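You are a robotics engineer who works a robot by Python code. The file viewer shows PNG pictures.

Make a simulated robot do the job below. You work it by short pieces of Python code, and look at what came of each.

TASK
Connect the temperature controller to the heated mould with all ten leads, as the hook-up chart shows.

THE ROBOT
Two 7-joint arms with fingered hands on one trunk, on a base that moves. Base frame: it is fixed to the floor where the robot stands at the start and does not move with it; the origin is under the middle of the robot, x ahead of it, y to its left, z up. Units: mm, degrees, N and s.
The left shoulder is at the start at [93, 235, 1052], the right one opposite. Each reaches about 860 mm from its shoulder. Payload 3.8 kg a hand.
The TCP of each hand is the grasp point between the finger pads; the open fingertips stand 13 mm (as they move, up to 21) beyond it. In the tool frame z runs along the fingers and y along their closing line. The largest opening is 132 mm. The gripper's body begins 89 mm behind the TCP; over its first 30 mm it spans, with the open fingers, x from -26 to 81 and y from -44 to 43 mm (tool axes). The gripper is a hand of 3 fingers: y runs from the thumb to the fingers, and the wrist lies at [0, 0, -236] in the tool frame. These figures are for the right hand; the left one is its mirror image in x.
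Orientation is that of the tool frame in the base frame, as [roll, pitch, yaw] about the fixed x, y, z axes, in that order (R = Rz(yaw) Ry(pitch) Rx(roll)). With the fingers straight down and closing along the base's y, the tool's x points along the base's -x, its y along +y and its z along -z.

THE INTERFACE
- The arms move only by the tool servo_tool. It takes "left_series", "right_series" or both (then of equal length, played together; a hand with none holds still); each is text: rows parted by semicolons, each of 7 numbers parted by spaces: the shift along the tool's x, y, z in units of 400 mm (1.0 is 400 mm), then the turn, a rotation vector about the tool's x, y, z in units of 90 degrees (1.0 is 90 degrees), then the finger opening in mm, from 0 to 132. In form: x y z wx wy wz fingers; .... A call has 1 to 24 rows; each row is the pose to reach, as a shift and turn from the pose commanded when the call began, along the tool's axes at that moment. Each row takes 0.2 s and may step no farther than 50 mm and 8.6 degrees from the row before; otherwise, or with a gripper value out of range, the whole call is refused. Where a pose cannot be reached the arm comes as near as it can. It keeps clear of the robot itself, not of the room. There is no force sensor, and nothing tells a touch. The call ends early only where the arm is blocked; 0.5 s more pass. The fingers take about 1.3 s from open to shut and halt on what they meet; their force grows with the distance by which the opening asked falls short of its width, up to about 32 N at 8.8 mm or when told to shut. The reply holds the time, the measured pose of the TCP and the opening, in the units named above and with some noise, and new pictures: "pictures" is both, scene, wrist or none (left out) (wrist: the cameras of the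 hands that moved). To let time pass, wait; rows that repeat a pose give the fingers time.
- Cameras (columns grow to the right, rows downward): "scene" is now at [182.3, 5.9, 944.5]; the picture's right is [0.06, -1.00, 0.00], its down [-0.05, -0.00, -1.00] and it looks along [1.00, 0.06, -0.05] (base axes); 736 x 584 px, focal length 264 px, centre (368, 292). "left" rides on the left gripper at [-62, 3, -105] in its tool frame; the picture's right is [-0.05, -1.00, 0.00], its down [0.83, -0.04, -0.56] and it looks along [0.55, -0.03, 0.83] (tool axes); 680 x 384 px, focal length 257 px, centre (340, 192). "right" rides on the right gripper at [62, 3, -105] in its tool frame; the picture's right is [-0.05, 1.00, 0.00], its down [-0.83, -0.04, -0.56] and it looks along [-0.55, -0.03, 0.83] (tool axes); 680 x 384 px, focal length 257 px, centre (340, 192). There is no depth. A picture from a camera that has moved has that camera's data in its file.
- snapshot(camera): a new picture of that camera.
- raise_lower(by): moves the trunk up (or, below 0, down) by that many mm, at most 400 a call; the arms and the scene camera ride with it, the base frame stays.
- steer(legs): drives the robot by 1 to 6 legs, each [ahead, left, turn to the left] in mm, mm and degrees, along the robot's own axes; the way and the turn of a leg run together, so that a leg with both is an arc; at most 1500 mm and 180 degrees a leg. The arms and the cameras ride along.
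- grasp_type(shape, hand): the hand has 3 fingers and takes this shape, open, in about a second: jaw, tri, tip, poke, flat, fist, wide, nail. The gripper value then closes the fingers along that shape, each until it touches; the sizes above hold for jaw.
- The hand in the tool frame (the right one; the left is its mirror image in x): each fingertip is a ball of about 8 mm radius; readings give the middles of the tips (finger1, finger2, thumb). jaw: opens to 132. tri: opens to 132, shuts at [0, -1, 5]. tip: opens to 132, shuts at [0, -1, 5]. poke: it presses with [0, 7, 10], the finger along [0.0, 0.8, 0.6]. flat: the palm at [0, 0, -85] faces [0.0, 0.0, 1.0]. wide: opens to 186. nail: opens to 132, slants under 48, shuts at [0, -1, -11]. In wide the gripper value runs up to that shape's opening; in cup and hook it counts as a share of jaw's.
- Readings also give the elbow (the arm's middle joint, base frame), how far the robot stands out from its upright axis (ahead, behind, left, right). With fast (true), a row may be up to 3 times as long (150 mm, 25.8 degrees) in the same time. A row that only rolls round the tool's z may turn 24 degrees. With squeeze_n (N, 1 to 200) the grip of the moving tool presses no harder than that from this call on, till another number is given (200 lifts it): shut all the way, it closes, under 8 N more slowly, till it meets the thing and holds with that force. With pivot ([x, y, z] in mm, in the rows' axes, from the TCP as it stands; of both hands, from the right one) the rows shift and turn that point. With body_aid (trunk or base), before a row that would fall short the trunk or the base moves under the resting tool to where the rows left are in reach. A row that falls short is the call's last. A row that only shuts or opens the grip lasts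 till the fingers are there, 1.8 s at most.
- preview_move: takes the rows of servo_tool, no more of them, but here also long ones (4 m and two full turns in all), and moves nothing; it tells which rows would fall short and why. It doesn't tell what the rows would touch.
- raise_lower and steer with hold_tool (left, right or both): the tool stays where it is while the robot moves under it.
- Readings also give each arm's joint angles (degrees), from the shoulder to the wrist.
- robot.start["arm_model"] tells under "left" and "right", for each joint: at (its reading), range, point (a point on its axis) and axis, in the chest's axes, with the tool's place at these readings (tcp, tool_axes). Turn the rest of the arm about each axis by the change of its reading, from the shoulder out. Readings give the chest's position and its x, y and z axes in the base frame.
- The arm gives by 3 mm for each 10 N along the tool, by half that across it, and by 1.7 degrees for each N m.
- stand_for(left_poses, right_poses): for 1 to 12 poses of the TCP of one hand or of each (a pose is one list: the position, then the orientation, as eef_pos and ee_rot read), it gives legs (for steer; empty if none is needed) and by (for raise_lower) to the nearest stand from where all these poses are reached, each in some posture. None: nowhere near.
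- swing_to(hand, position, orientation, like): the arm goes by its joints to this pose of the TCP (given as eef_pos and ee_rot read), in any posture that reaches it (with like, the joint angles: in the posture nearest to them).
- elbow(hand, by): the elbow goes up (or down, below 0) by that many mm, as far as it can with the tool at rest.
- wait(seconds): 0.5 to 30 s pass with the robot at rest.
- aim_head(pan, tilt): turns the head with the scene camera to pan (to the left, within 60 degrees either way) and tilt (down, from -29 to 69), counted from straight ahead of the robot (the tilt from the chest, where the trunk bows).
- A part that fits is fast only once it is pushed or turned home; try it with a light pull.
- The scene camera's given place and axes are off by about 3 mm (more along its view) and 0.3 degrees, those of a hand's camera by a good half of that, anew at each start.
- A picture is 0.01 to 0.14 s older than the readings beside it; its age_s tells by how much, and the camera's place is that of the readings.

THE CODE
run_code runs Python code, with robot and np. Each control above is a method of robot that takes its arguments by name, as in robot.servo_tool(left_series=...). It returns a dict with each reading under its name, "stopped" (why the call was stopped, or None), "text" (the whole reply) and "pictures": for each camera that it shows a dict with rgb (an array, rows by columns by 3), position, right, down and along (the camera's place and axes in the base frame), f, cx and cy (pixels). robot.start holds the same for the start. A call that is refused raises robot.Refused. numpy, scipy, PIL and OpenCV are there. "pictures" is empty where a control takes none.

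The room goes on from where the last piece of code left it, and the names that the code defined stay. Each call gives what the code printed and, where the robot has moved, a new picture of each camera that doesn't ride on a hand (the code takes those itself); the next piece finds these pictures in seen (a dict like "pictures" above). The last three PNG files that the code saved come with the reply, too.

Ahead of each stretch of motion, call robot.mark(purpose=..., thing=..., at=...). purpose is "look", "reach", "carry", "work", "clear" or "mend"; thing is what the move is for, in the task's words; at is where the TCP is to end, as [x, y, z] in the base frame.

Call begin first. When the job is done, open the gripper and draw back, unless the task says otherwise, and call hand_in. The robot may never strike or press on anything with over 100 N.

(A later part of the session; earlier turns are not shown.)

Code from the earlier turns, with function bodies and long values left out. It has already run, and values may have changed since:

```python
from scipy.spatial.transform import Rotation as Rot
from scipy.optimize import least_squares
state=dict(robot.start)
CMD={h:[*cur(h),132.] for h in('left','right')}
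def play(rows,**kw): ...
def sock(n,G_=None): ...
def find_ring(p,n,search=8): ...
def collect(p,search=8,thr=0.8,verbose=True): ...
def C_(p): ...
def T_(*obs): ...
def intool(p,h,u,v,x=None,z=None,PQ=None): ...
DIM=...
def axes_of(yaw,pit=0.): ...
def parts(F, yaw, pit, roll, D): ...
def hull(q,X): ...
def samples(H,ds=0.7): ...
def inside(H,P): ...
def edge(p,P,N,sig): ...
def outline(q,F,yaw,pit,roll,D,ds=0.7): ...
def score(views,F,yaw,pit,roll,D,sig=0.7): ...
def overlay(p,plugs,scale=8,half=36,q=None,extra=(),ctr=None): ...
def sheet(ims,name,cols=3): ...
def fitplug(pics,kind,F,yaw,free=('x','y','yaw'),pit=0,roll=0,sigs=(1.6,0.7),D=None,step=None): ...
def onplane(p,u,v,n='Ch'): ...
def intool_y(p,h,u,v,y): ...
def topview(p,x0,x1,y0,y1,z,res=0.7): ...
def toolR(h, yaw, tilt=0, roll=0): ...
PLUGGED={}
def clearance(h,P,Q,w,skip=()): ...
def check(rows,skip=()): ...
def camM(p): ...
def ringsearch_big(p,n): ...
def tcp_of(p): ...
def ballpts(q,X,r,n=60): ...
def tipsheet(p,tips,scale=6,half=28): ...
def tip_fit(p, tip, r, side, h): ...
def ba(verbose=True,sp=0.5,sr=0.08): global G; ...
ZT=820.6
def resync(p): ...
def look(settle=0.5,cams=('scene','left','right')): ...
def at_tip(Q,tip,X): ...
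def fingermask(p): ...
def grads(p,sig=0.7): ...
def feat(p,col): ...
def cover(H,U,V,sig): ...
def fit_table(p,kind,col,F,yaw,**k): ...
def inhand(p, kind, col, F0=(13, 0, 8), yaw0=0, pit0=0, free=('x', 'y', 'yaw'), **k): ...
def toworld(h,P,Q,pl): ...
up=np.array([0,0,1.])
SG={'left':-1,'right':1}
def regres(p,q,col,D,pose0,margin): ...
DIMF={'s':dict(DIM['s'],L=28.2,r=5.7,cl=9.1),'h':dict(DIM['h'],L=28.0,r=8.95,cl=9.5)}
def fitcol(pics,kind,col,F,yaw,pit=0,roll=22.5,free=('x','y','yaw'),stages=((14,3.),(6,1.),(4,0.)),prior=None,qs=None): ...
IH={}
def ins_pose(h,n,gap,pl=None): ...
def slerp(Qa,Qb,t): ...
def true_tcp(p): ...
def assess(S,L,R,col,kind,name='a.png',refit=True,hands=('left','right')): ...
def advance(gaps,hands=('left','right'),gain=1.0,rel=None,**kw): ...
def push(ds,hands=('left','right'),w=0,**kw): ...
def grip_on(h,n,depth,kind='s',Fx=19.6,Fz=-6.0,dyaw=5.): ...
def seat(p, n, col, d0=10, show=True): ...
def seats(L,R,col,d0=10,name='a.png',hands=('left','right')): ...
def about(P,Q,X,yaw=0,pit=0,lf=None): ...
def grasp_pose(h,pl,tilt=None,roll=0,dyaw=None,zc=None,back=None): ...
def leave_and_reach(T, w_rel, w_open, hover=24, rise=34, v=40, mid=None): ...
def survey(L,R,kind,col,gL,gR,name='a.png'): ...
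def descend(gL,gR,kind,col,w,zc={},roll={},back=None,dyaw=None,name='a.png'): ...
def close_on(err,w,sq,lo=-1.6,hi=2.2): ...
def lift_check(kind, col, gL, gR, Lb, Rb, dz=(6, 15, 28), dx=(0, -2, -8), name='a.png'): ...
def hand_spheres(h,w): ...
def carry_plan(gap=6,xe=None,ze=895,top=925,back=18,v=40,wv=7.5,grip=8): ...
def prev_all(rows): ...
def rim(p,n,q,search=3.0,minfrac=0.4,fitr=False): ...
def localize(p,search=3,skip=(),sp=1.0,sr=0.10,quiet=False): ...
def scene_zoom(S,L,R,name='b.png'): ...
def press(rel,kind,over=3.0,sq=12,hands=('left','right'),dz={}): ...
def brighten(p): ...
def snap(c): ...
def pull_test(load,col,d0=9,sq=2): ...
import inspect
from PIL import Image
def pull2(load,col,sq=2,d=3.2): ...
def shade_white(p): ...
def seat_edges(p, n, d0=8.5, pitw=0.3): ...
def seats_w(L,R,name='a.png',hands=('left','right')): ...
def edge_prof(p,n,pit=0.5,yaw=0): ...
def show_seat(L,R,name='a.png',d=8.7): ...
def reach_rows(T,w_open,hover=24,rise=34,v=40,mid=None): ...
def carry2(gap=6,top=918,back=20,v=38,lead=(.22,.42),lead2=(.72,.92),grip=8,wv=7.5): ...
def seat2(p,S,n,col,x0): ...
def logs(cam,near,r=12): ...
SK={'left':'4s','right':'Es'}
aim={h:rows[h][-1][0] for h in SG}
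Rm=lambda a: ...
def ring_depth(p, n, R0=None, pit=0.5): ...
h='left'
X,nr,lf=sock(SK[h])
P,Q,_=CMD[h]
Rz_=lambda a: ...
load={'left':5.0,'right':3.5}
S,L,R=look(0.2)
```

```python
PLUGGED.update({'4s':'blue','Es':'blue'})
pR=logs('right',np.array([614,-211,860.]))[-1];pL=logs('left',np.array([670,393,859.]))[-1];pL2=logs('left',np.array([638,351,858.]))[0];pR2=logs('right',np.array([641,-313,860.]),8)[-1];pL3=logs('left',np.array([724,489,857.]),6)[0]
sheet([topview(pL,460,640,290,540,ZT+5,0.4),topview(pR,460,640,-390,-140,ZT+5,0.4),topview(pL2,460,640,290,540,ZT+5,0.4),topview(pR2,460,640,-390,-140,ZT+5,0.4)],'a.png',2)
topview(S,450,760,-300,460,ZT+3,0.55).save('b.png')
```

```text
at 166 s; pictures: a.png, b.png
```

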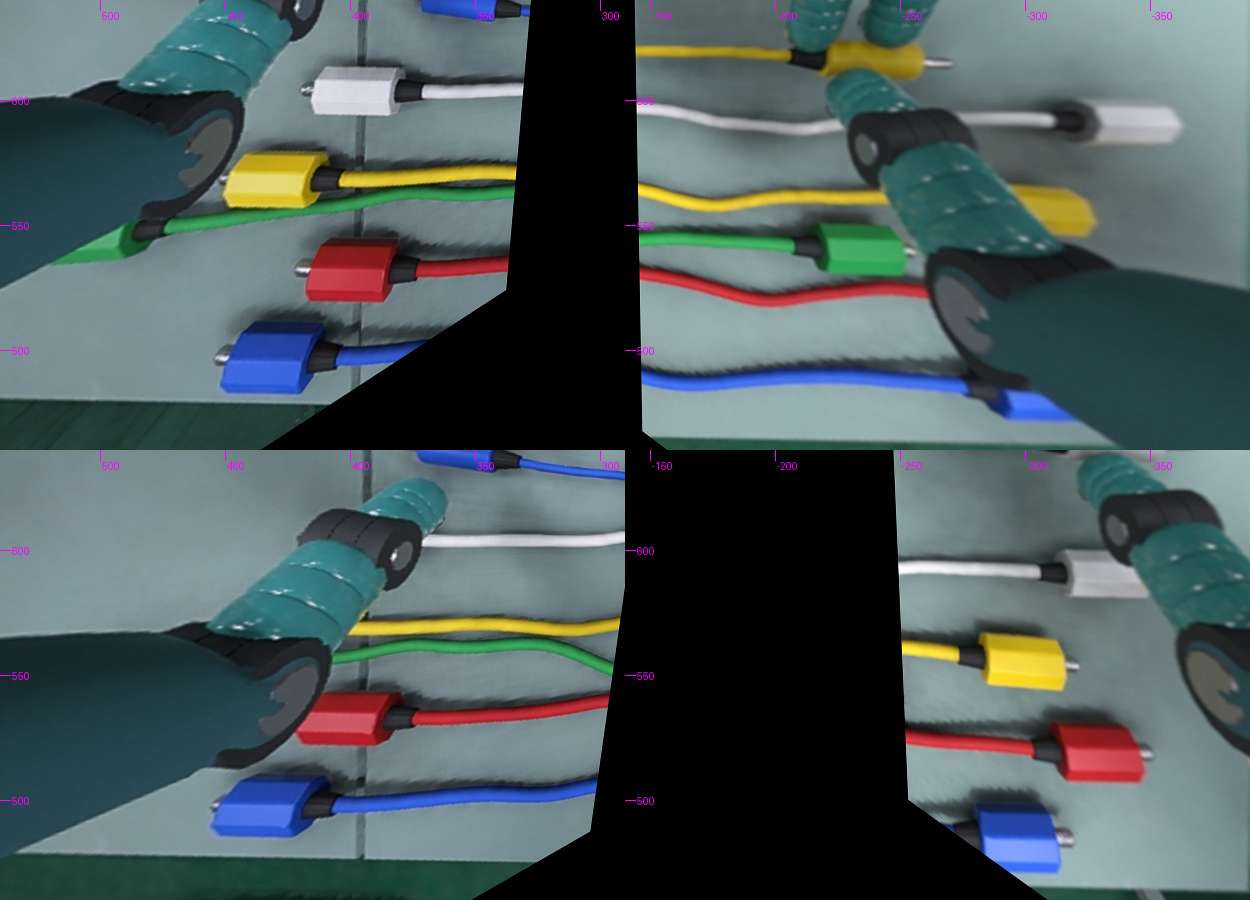

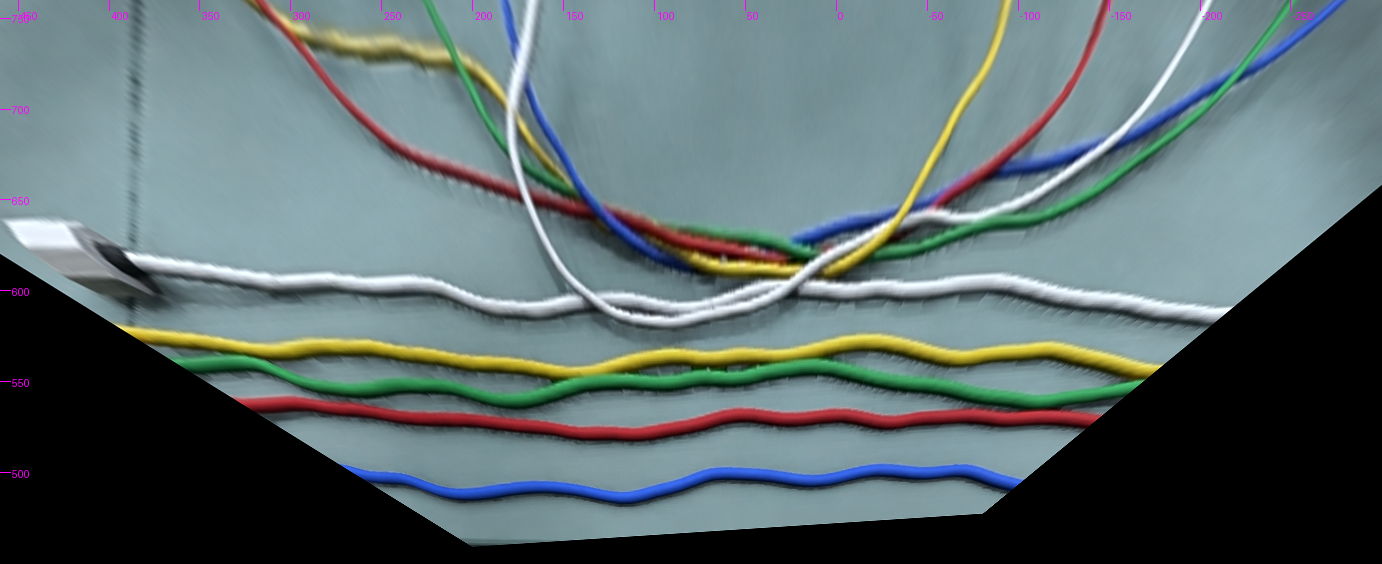

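```python
pR3=logs('right',np.array([696,-352,856.]),6)[0]
HP={}
for col,(pl_,gl),(pr_,gr) in (('white',(pL,((605.3,408),90)),(pR3,((597,-346),-90))),('yellow',(pL,((572,440),90)),(pR2,((558,-310),-90))),('red',(pL,((536.5,410),90)),(pR2,((524,-341),-90))),('blue',(pL,((502,440),90)),(pR2,((490,-311),-90))),('green',(pL3,((550.7,506),94)),(pR,((544.5,-242.6),-91.5)))):
    a,s=fit_table(pl_,'h',col,*gl);b,s2=fit_table(pr_,'h',col,*gr);HP[col]=(a,b,pl_,pr_);print(col,a[0],'%.1f %.2f'%(a[1],s),b[0],'%.1f %.2f'%(b[1],s2))
sheet([overlay(v[2],[v[0]],3,(50,50)) for v in HP.values()]+[overlay(v[3],[v[1]],3,(50,50)) for v in HP.values()],'a.png',5)
```

```text
white [605.76 407.71 829.1 ] 89.2 0.12 [ 589.33 -341.58  829.1 ] -91.1 0.11
yellow [570.78 439.05 829.1 ] 90.1 0.21 [ 557.31 -309.89  829.1 ] -94.2 0.11
red [536.07 409.86 829.1 ] 88.1 0.13 [ 522.32 -338.8   829.1 ] -91.4 0.13
blue [502.68 440.45 829.1 ] 87.5 0.14 [ 489.37 -307.92  829.1 ] -90.9 0.22
green [548.62 506.9  829.1 ] 94.7 0.13 [ 542.04 -243.28  829.1 ] -92.4 0.12
at 166 s; pictures: a.png
```

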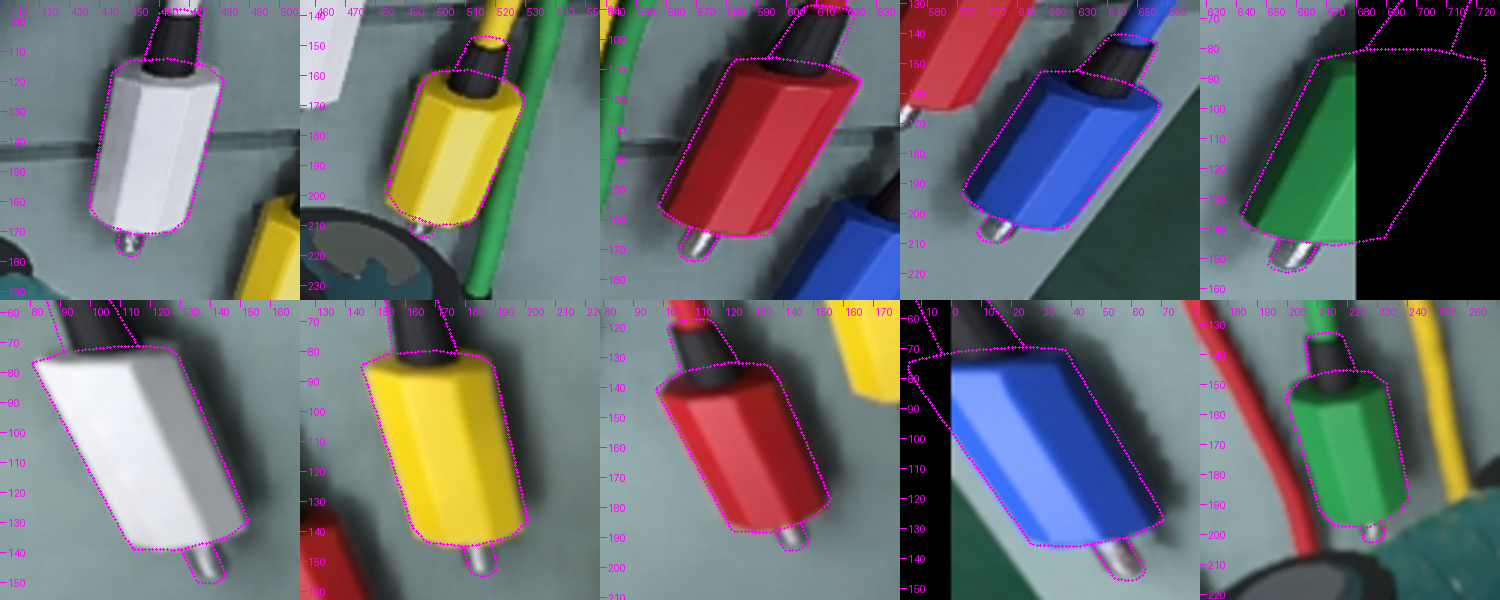

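```python
TILT=5;BACK=20.5;DYAW=4;ZH=ZT+15.2
hL,hR=HP['white'][:2];hR=(hR[0]+[2,-1,0],)+hR[1:]
T={'left':grasp_pose('left',hL,zc=ZH),'right':grasp_pose('right',hR,zc=ZH)}
rows=reach_rows(T,24,hover=26,rise=38)
if prev_all(rows):
    robot.mark(purpose='reach',thing='white heater lead: both plugs',at=[float(x) for x in T['right'][0]])
    play(rows,squeeze_n=200)
    S,L,R=look(0.3);hL,hR=survey(L,R,'h','white',hL,hR)
    Image.fromarray(np.concatenate([L['rgb'],R['rgb']],0)).resize((1020,1152),Image.LANCZOS).save('b.png')
```

```text
left min clearance {'table': (np.float64(27.2), 18), 'ctl': (np.float64(4.0), 0), 'mould': (np.float64(113.8), 0), 'plugs': (np.float64(18.4), 0)}
right min clearance {'table': (np.float64(27.2), 18), 'ctl': (np.float64(313.7), 0), 'mould': (np.float64(-1.5), 0), 'plugs': (np.float64(19.6), 0)}
every row is in reach
left rows 19 pos [603.8 386.8 860.7] err [-1.63 -0.41 -1.1 ] rot err [-0.1   0.01  0.13] w 23.1 q [103. 100. -70. 127.  98. -87.  47.]
right rows 19 pos [ 591.4 -322.9  863.1] err [-0.31 -0.81  1.3 ] rot err [0.09 0.1  0.04] w 21.6 q [ 94. 107. -63. 127.  99. -85.  42.]
left [606.24 408.57 829.1 ] 89.4 rms 0.14 | right [ 591.18 -343.44  829.1 ] -90.9 rms 0.14
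at 170 s; pictures: scene, a.png, b.png
```

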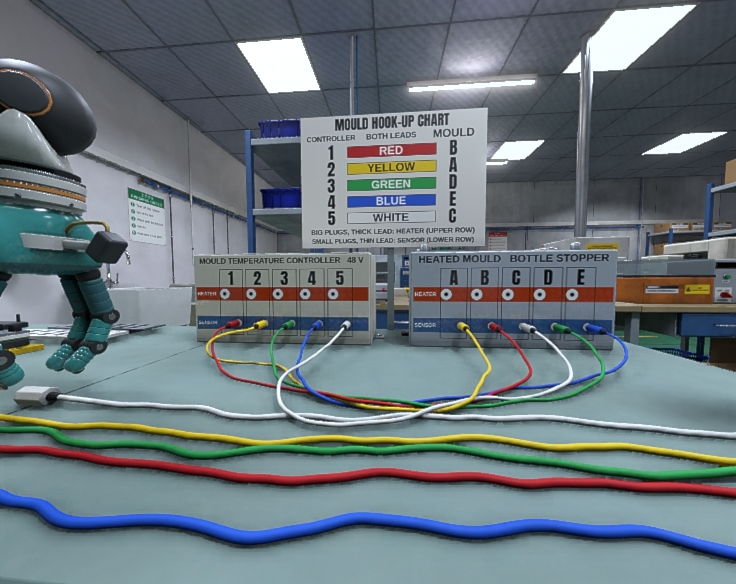

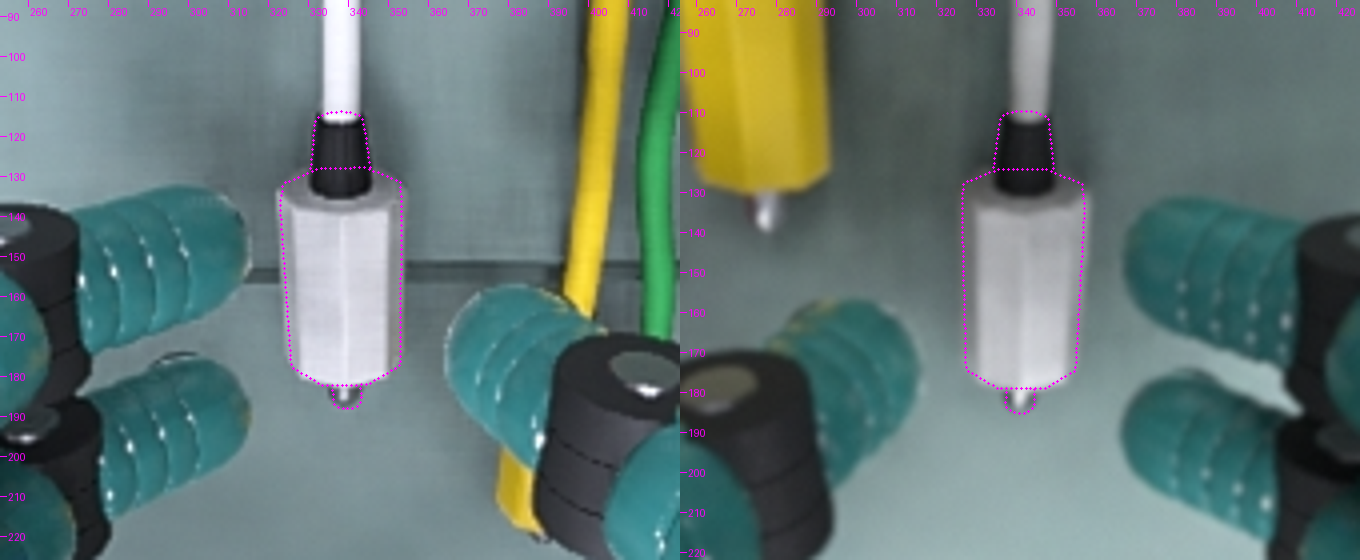

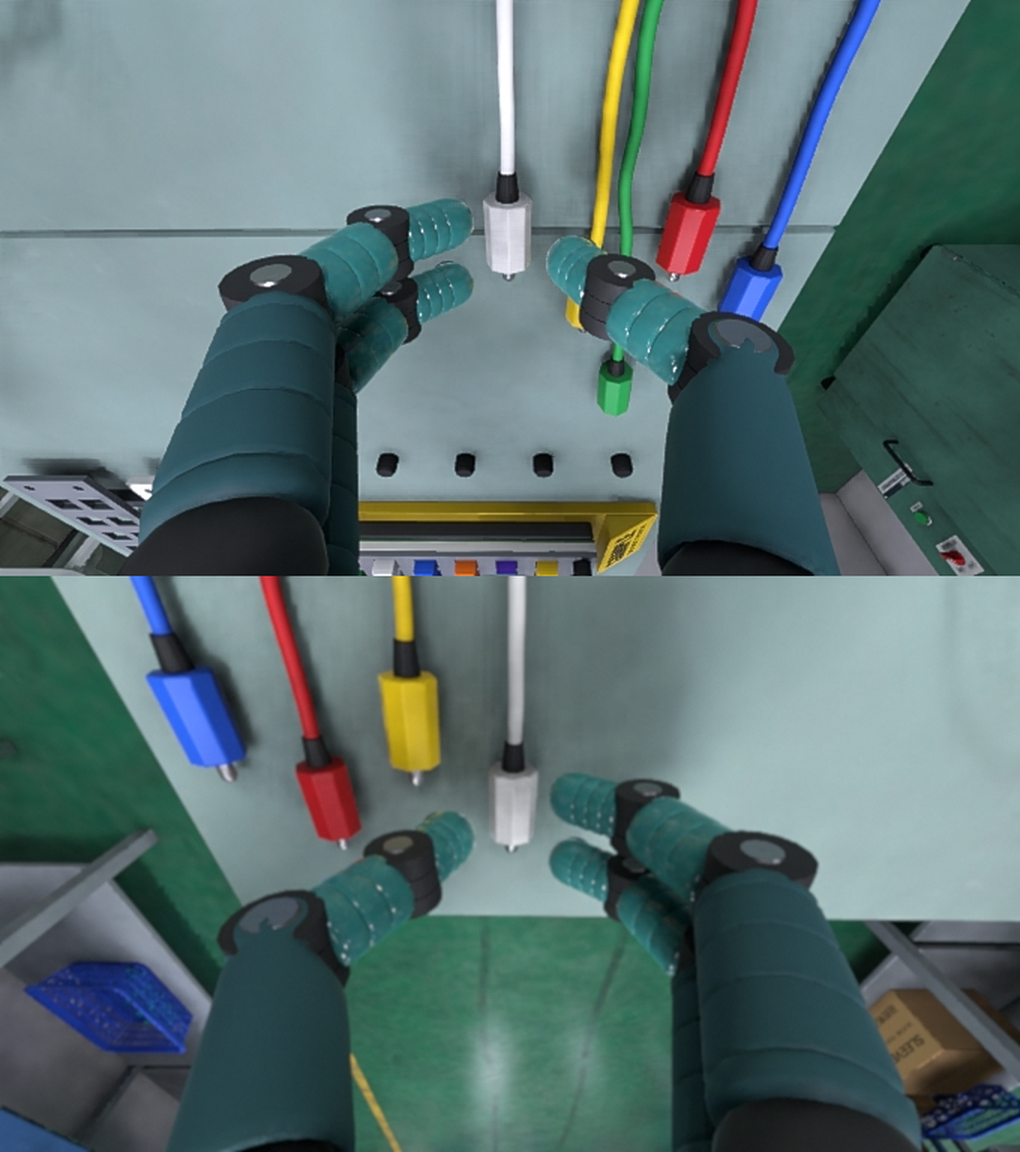

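```python
SK={'left':'5h','right':'Ch'}
hL,hR,err,L,R=descend(hL,hR,'h','white',24,zc={'left':ZH,'right':ZH},name='b.png')
close_on(err,24,16,lo=-1.2,hi=2.2);S,L,R=look(0.1)
hL2,hR2=survey(L,R,'h','white',hL,hR);print(state['left_fingertips'],state['right_fingertips'],tcp_of(L)[0],tcp_of(R)[0])
```

```text
left rows 4 pos [603.5 386.9 836.1] err [-2.49 -1.17  0.3 ] rot err [-0.1   0.01 -0.2 ] w 23.1 q [100. 100. -72. 127.  95. -84.  48.]
right rows 4 pos [ 591.9 -321.9  835. ] err [ 0.44  1.05 -0.8 ] rot err [ 0.2   0.01 -0.33] w 22.1 q [ 91. 106. -64. 128.  96. -82.  44.]
left [605.7  407.84 829.1 ] 89.4 rms 0.13 | right [ 591.36 -341.82  829.1 ] -91.7 rms 0.13
   left to go: along 0.7 across -1.2 up -0.3
   right to go: along 1.6 across -0.4 up -0.8
left rows 1 pos [603.5 387.1 835.8] err [-0.76  0.42 -0.34] rot err [0.05 0.06 0.11] w 11.0 q [100. 100. -72. 127.  95. -84.  48.]
right rows 1 pos [ 592.1 -321.8  834.9] err [-0.3  -2.09 -1.67] rot err [ 0.06 -0.1   0.03] w 10.9 q [ 91. 106. -64. 128.  96. -82.  44.]
left [603.01 408.22 829.1 ] 95.6 rms 0.10 | right [ 592.01 -341.94  829.1 ] -96.0 rms 0.13
[[-11.4, 13.1, 5.5], [12.1, 13.3, 6.0], [0.3, -15.1, 3.9]] [[11.7, 12.8, 4.3], [-11.6, 14.1, 6.1], [-0.2, -13.2, 3.8]] [604.2  386.84 835.88] [ 592.59 -319.62  836.48]
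at 173 s; pictures: scene, b.png, a.png
```

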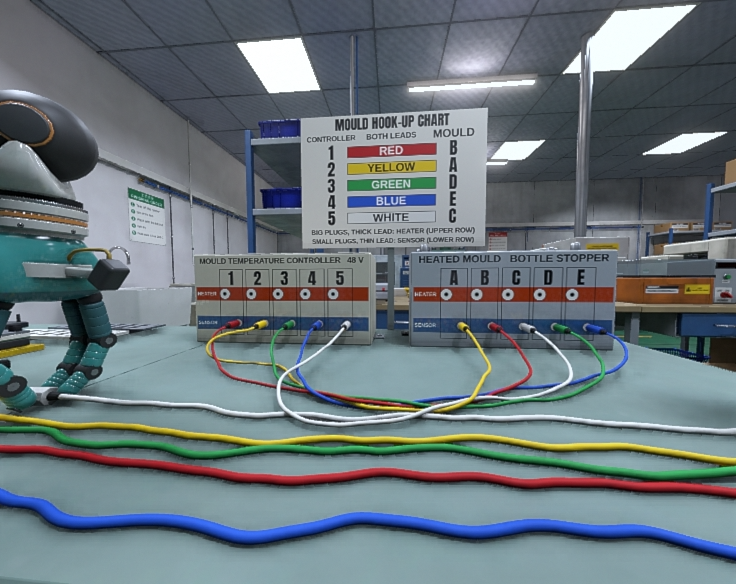

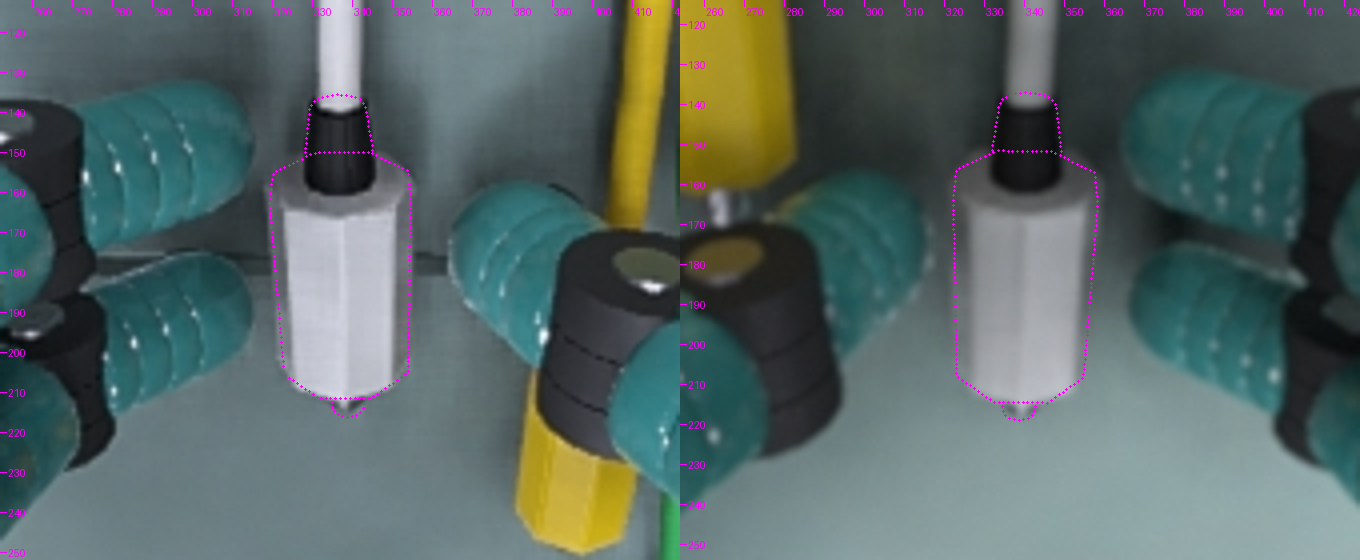

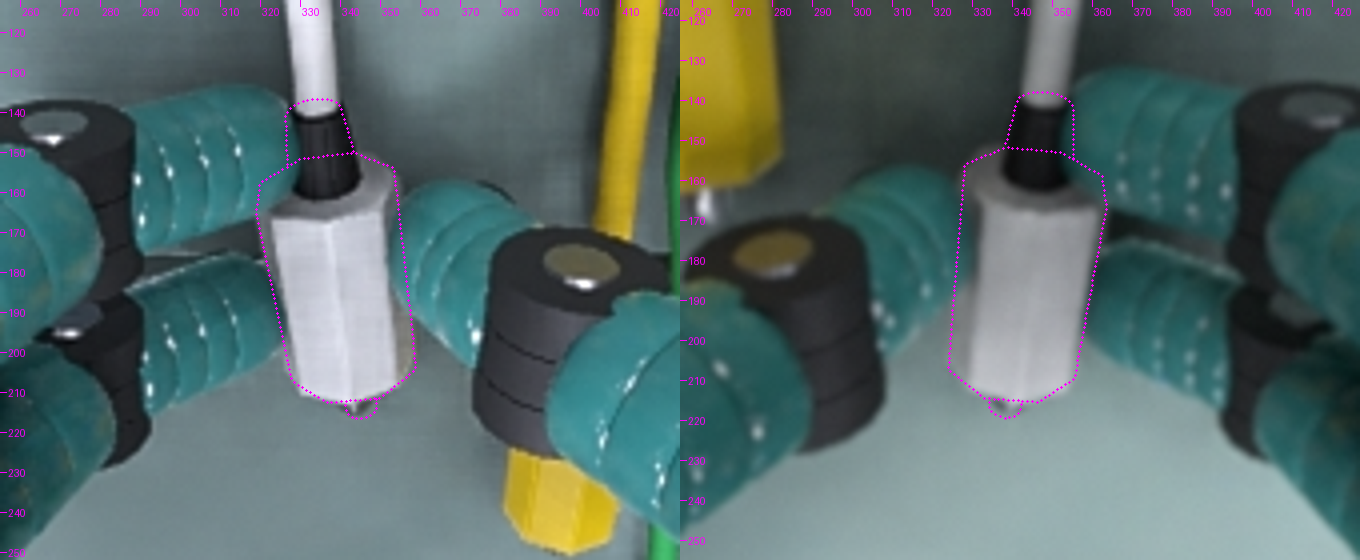

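```python
robot.mark(purpose='carry',thing='white heater lead to heater sockets 5 and C',at=[float(x) for x in sock('Ch')[0]-[22,0,-6]])
S,L,R=lift_check('h','white',hL2,hR2,L,R,dz=(8,18,32),dx=(0,0,2))
```

```text
left on bench, in hand [20.55  2.99 -8.56] 10.4 -4.8
right on bench, in hand [21.57 -1.68 -9.24] -8.8 -4.8
left rows 3 pos [605.8 387.7 868.6] err [-0.4   0.86  0.72] rot err [0.02 0.08 0.01] w 10.4 q [103. 100. -69. 126.  99. -88.  47.]
right rows 3 pos [ 593.  -321.7  865.4] err [-1.59 -2.08 -3.08] rot err [-0.43 -0.07  0.22] w 10.8 q [ 94. 107. -61. 127.  99. -86.  43.]
[[-12.8, 11.8, 5.0], [11.8, 14.3, 6.1], [0.3, -15.1, 3.9]] [[11.7, 12.8, 4.3], [-11.6, 14.1, 6.1], [-0.2, -13.2, 3.8]]
left lifted [20.49  2.57 -8.56] 9.9 -4.8 rms 0.11
right lifted [21.3  -1.59 -9.24] -8.9 -4.8 rms 0.14
at 174 s; pictures: scene, a.png
```

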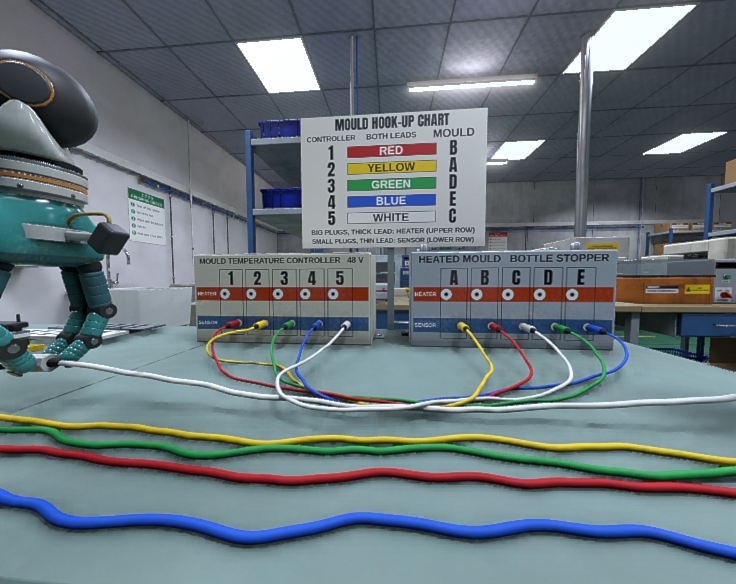

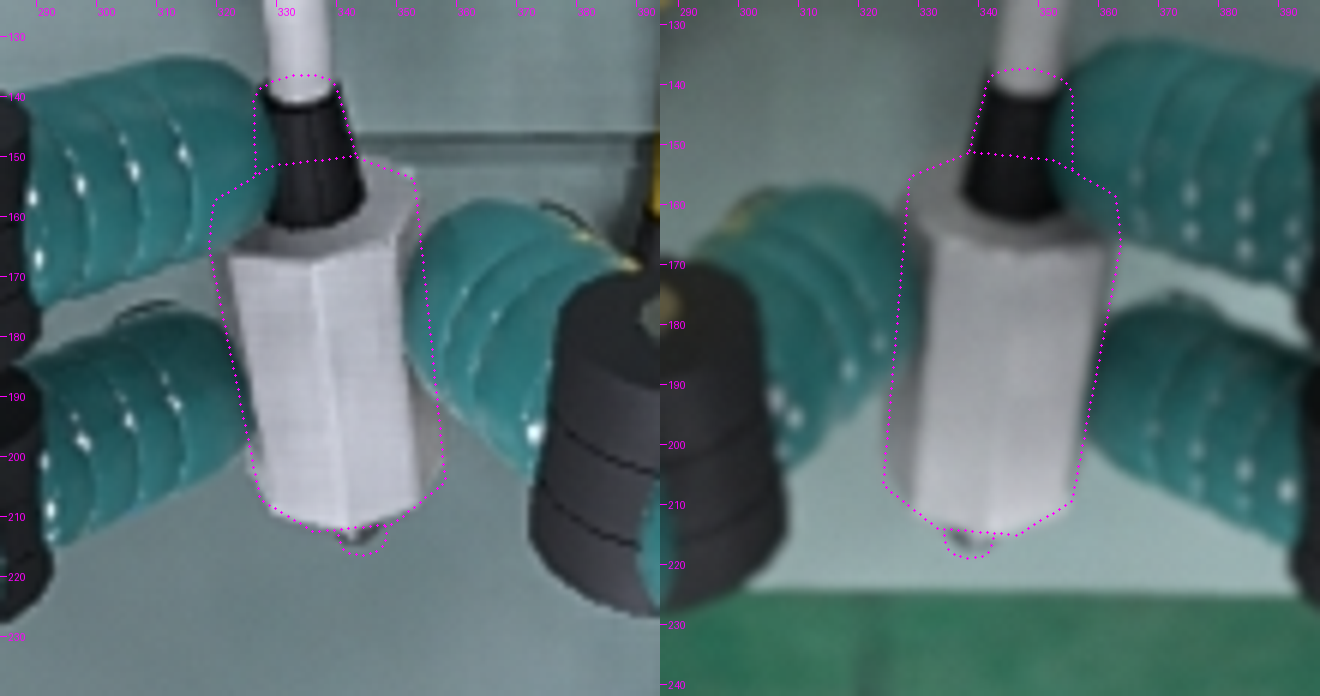

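```python
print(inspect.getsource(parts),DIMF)
Lh=logs('left',np.array([604,387,861.]),4)[0];Rh=logs('right',np.array([591,-323,863.]),3)[0];Ld=logs('left',np.array([604,387,836.]),3)[0];Rd=logs('right',np.array([592,-321,836.]),3)[0]
def fitD(pics,col,pl):
    D0=dict(DIMF['h']);x=np.array([pl[0][0],pl[0][1],pl[0][2],pl[1],0.,D0['r'],D0['L']]);qs=[C_(p) for p in pics]
    un=lambda x:((x[:3],x[3],0,x[4]),dict(D0,r=x[5],L=x[6]))
    x=np.r_[x,np.zeros(2*(len(pics)-1))]
    def sh(x,i): 
        a,D=un(x);o=np.r_[x[7+2*(i-1):9+2*(i-1)],0] if i else 0;return (a[0]+o,)+a[1:],D
    for mg,sg in((8,1.5),(4,0.)):
        rs=[regres(p,q,col,un(x)[1],sh(x,i)[0],mg) for i,(p,q) in enumerate(zip(pics,qs))]
        f=lambda x:np.concatenate([r(sh(x,i)[0],sg,sh(x,i)[1]) for i,r in enumerate(rs)]+[x[7:]*1.0])
        s=least_squares(f,x,jac=lambda x:np.array([(f(x+e)-f(x-e))/0.1 for e in np.eye(len(x))*0.05]).T,max_nfev=15);x=s.x
    print(col,'z-ZT %.2f yaw %.1f roll %.1f r %.2f L %.2f'%(x[2]-ZT,*x[3:7]),x[7:],'rms %.3f'%np.sqrt((s.fun**2).mean()));return [(p,sh(x,i)[0]+(dict(DIM['h'],r=x[5],L=x[6]),)) for i,p in enumerate(pics)]
o=fitD([Lh,pL,pL2],'red',HP['red'][0])+fitD([Rh,pR2,Rd],'yellow',HP['yellow'][1])+fitD([Rh,pR2],'red',HP['red'][1])
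sheet([overlay(p,[w],4,(45,55)) for p,w in o],'a.png',4)
```

```text
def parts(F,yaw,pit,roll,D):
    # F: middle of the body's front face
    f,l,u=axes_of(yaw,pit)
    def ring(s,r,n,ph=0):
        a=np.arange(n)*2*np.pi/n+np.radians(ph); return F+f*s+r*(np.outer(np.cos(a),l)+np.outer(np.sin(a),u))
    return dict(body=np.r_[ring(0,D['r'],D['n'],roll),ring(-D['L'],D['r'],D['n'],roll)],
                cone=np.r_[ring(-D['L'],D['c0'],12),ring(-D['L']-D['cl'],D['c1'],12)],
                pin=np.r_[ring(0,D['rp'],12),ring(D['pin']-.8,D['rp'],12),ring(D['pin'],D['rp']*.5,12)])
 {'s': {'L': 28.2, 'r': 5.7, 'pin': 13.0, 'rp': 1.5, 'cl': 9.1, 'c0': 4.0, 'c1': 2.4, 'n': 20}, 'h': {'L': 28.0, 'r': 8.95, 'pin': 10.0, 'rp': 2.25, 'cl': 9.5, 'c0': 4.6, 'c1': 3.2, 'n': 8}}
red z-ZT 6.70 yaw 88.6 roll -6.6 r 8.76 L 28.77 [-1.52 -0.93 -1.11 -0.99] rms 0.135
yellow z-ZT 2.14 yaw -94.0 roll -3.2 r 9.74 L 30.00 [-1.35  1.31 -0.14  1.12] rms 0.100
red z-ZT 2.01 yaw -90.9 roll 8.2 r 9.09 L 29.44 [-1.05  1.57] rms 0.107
at 174 s; pictures: a.png
```

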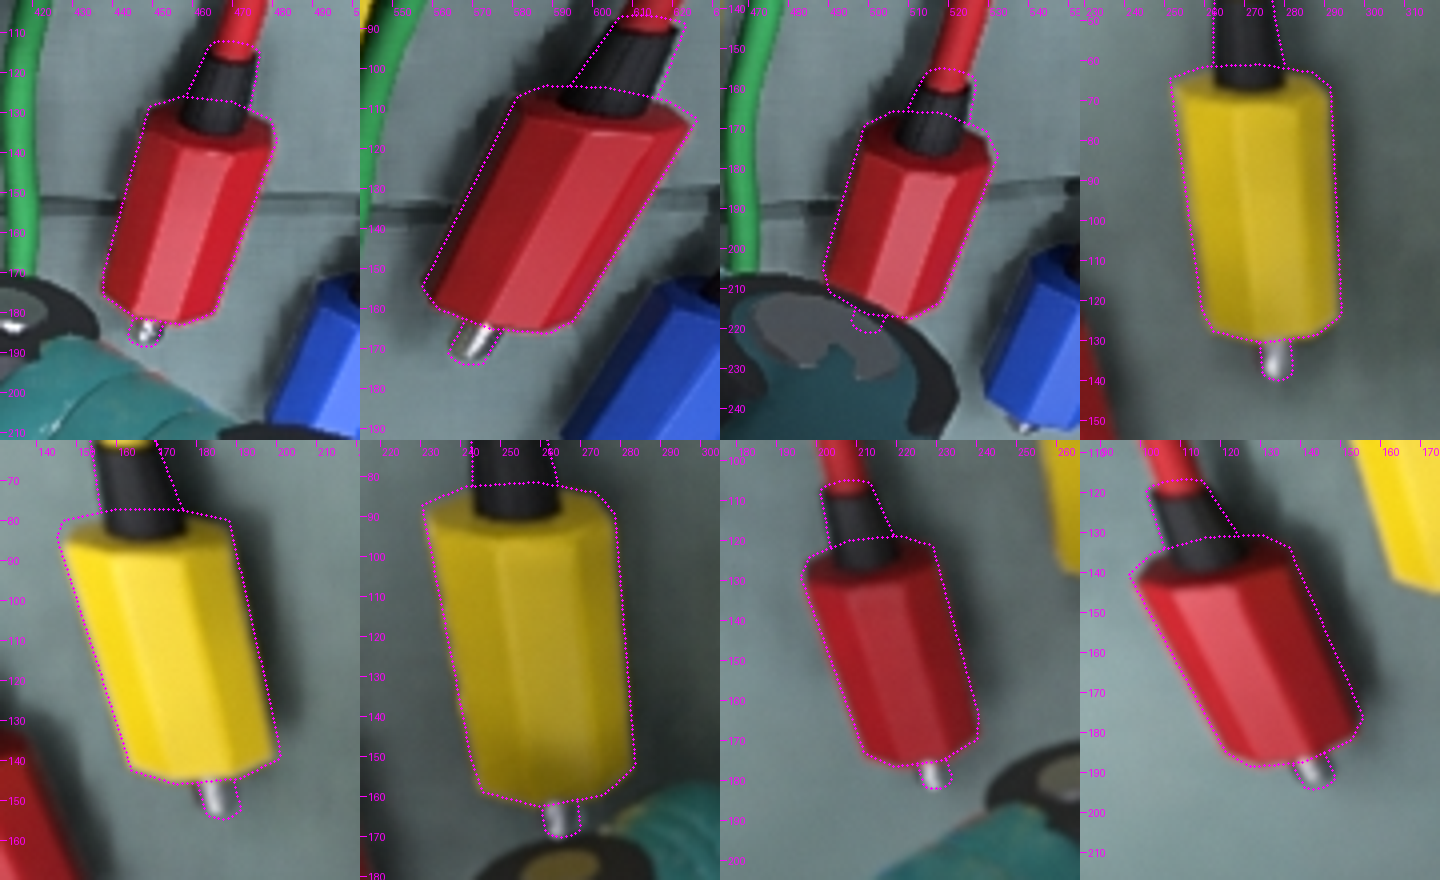

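```python
if '_parts' not in globals(): _parts=parts
def parts(F,yaw,pit,roll,D): return _parts(F,yaw,pit,roll-22.5,D)
DIM['h'].update(r=8.6,cl=9.0,c0=4.2,c1=3.2,L=27.);DIMF['h'].update(r=8.8,cl=8.2,c0=4.2,L=27.8)
ims=[]
for p in(L,R):
    h=p['cam'];r,s,q=inhand(p,'h','white',IH[h][0],IH[h][1],IH[h][2],stages=((6,1.),(4,0.)));IH[h]=r;print(h,r[:3],s);ims.append(overlay(p,[r],6,(55,58),q=q))
sheet(ims,'a.png',2)
rows=carry2(gap=6,top=935,back=22,grip=12,lead={'left':(.15,.42),'right':(.15,.42)},lead2={'left':(.7,.92),'right':(.7,.92)})
for h in rows: print(h,np.round([r[0] for r in rows[h]]).tolist(),clearance(h,*ins_pose(h,SK[h],-10),12))
print(prev_all(rows))
```

```text
left (array([20.62,  2.25, -8.56]), np.float64(8.941508469031588), np.float64(-4.7898958557389495)) 0.09274113683005068
right (array([21.41, -1.28, -9.24]), np.float64(-7.972624846053134), np.float64(-4.800107812163168)) 0.13828910840893827
left min clearance {'table': (np.float64(45.1), 0), 'ctl': (np.float64(19.3), 18), 'mould': (np.float64(93.9), 18), 'plugs': (np.float64(44.5), 18)}
right min clearance {'table': (np.float64(43.0), 0), 'ctl': (np.float64(189.4), 18), 'mould': (np.float64(19.8), 18), 'plugs': (np.float64(45.0), 18)}
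left [[607.0, 375.0, 880.0], [609.0, 361.0, 892.0], [613.0, 345.0, 905.0], [618.0, 329.0, 917.0], [624.0, 311.0, 927.0], [631.0, 293.0, 932.0], [640.0, 273.0, 934.0], [653.0, 252.0, 935.0], [669.0, 230.0, 936.0], [687.0, 209.0, 936.0], [706.0, 190.0, 937.0], [726.0, 175.0, 937.0], [746.0, 164.0, 936.0], [770.0, 155.0, 932.0], [788.0, 151.0, 928.0], [798.0, 151.0, 926.0], [805.0, 151.0, 924.0], [810.0, 151.0, 923.0], [812.0, 151.0, 922.0]] {'table': np.float64(87.02753787804124), 'ctl': np.float64(3.3044722592868947), 'mould': np.float64(89.48653940240254), 'plugs': np.float64(44.254784246667164)}
right [[595.0, -312.0, 878.0], [597.0, -303.0, 891.0], [601.0, -292.0, 904.0], [606.0, -281.0, 916.0], [612.0, -268.0, 927.0], [620.0, -256.0, 933.0], [629.0, -242.0, 934.0], [642.0, -227.0, 935.0], [658.0, -212.0, 936.0], [677.0, -197.0, 937.0], [697.0, -185.0, 937.0], [717.0, -174.0, 937.0], [738.0, -167.0, 937.0], [763.0, -161.0, 933.0], [781.0, -158.0, 929.0], [791.0, -158.0, 927.0], [799.0, -158.0, 925.0], [803.0, -158.0, 923.0], [805.0, -158.0, 922.0]] {'table': np.float64(87.66369313319717), 'ctl': np.float64(187.22837246296027), 'mould': np.float64(3.7518835074553376), 'plugs': np.float64(44.77709678530408)}
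every row is in reach
True
at 174 s; pictures: scene, a.png
```

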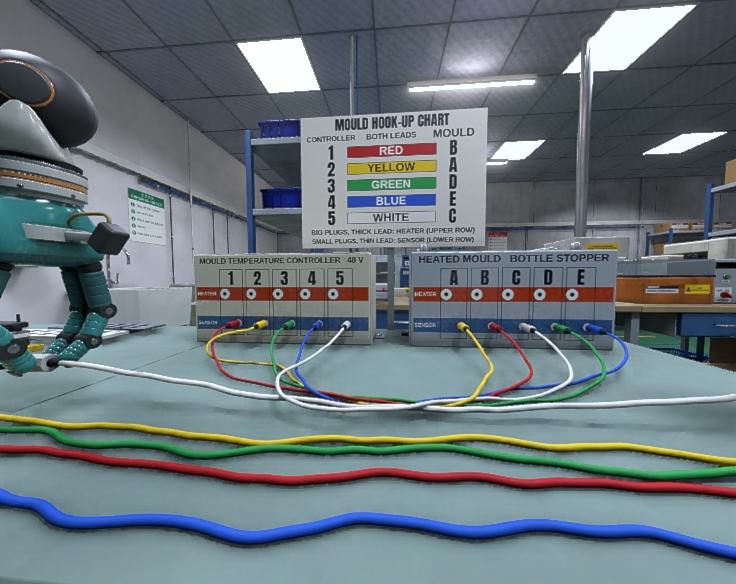

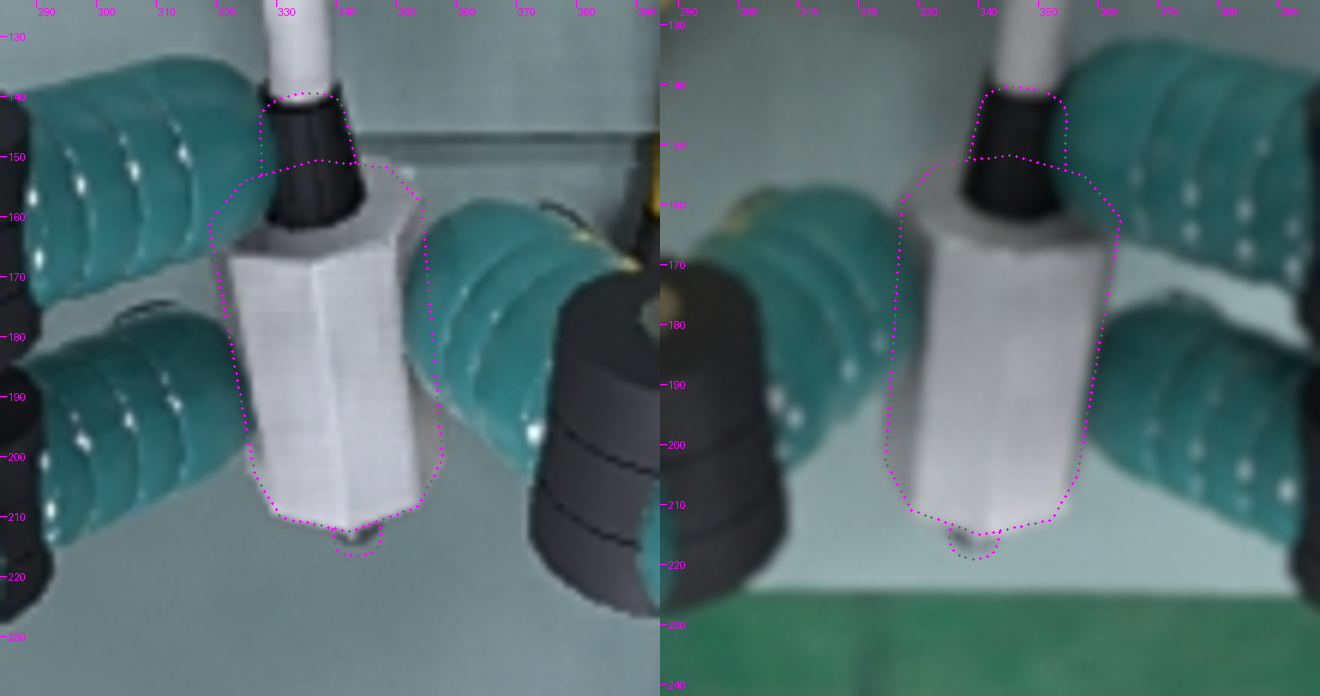

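```python
play(rows);S,L,R=look(0.3);IH0=dict(IH);rel=assess(S,L,R,'white','h',refit=False);scene_zoom(S,L,R)
```

```text
left rows 19 pos [814.5 151.  919.6] err [ 2.75  0.49 -2.18] rot err [0.16 0.   0.07] w 10.4 q [121.  47. -70.  73.  92. -96. -48.]
right rows 19 pos [ 802.9 -157.9  921.7] err [-2.01  0.24 -0.7 ] rot err [ 0.19 -0.22  0.  ] w 10.8 q [114.  62. -63.  82.  91. -99. -51.]
left 1s 2h 2s 3h 3s 5h Ah As d [ 1.47  0.19 -0.32  0.03 -0.02  0.01] rms 0.12
   left in hand [20.62  2.25 -8.56] yaw 8.9 pit -4.8 moved 0 rms 0.00 | tip (in,left,up) [-2.62  0.73 -2.49] axis 0.0 0.2
right Ch Ds Eh Es d [ 0.11  0.13  0.51  0.04 -0.02 -0.04] rms 0.11
   right in hand [21.41 -1.28 -9.24] yaw -8.0 pit -4.8 moved 0 rms 0.00 | tip (in,left,up) [-6.65  0.75  0.24] axis -0.1 0.1
at 178 s; pictures: scene, a.png, b.png
```

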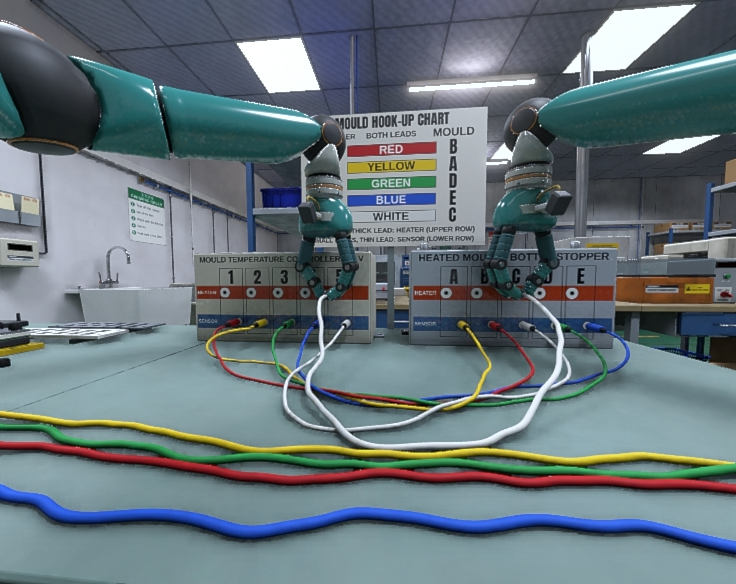

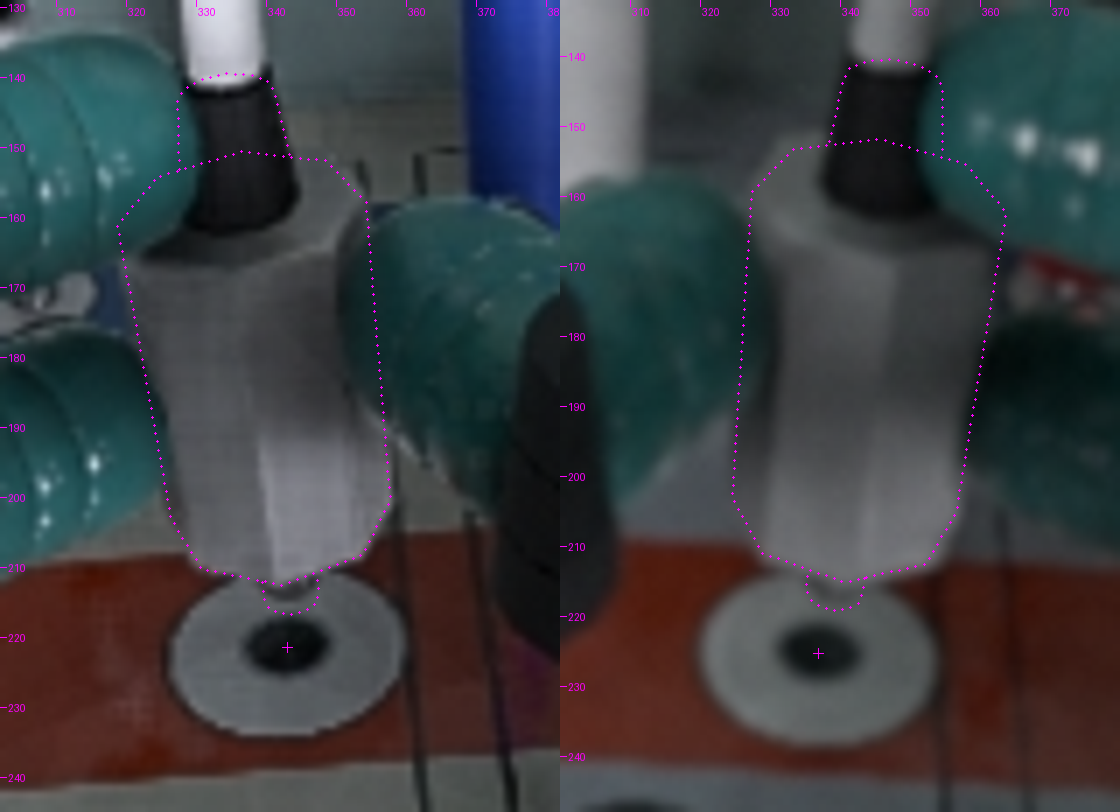

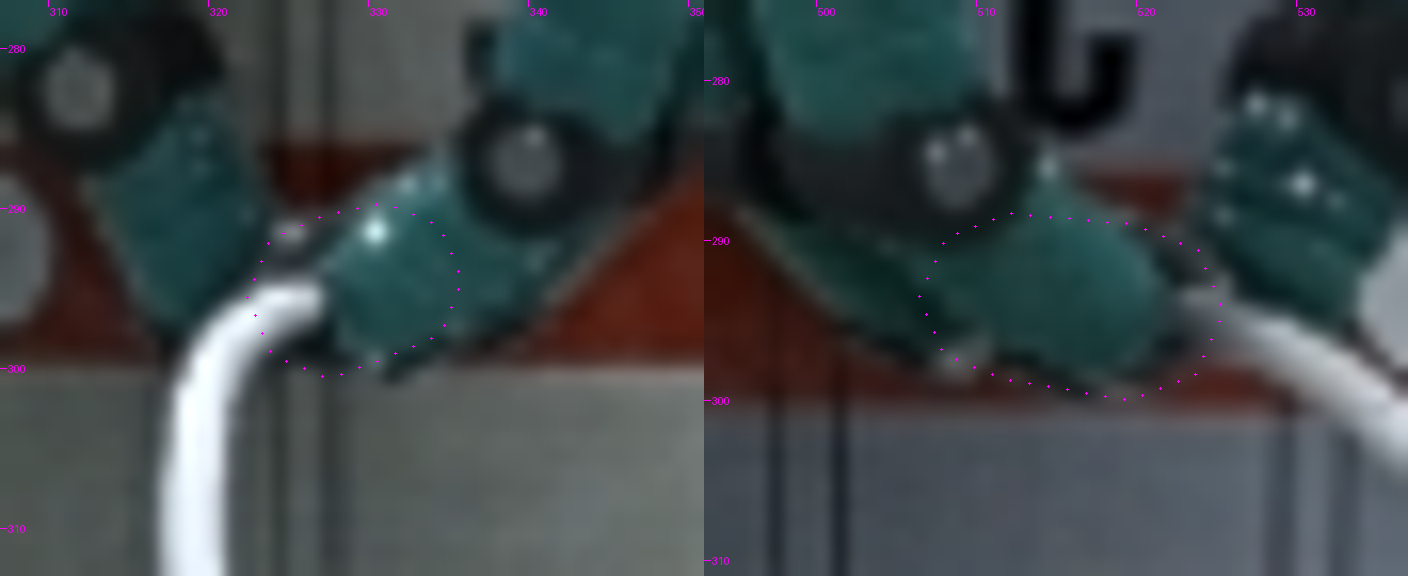

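```python
robot.mark(purpose='work',thing='white heater plugs into heater sockets 5 and C',at=[float(x) for x in ins_pose('right','Ch',-9)[0]])
def feed(G_,zb=(0,0,0,0)):
    rows={h:[(ins_pose(h,SK[h],g)[0]-up*z,ins_pose(h,SK[h],g)[1],0) for g,z in zip(G_[h],zb)] for h in SG};play(rows);return {h:rows[h][-1][0] for h in SG}
aim=feed({'left':[2.2,1.0,-1.2,-4],'right':[3.6,1.3,-1.2,-4]})
S,L,R=look(0.1);rel=assess(S,L,R,'white','h',refit=False);print({h:(aim[h]-CMD[h][0])@sock(SK[h])[1] for h in aim})
```

```text
left rows 4 pos [819.9 150.6 922.3] err [-1.85  0.3   0.52] rot err [ 0.03  0.43 -0.04] w 10.4 q [121.  46. -70.  70.  92. -97. -49.]
right rows 4 pos [ 812.9 -158.2  921.6] err [-2.01  0.15 -0.8 ] rot err [ 0.19 -0.22  0.  ] w 10.7 q [114.  60. -64.  79.  90. -99. -53.]
left 1s 2h 2s 3h 3s 5h Ah As d [ 1.77 -0.12 -1.05  0.02  0.    0.03] rms 0.11
   left in hand [20.62  2.25 -8.56] yaw 8.9 pit -4.8 moved 0 rms 0.00 | tip (in,left,up) [2.4  0.22 0.6 ] axis -0.0 -0.4
right Ch Ds Eh Es d [-0.17 -0.18  0.65  0.04 -0.02  0.01] rms 0.12
   right in hand [21.41 -1.28 -9.24] yaw -8.0 pit -4.8 moved 0 rms 0.00 | tip (in,left,up) [ 2.46 -0.22 -0.52] axis 0.1 0.1
{'left': np.float64(1.5536130979855123), 'right': np.float64(1.5522288533971165)}
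at 179 s; pictures: scene, a.png
```

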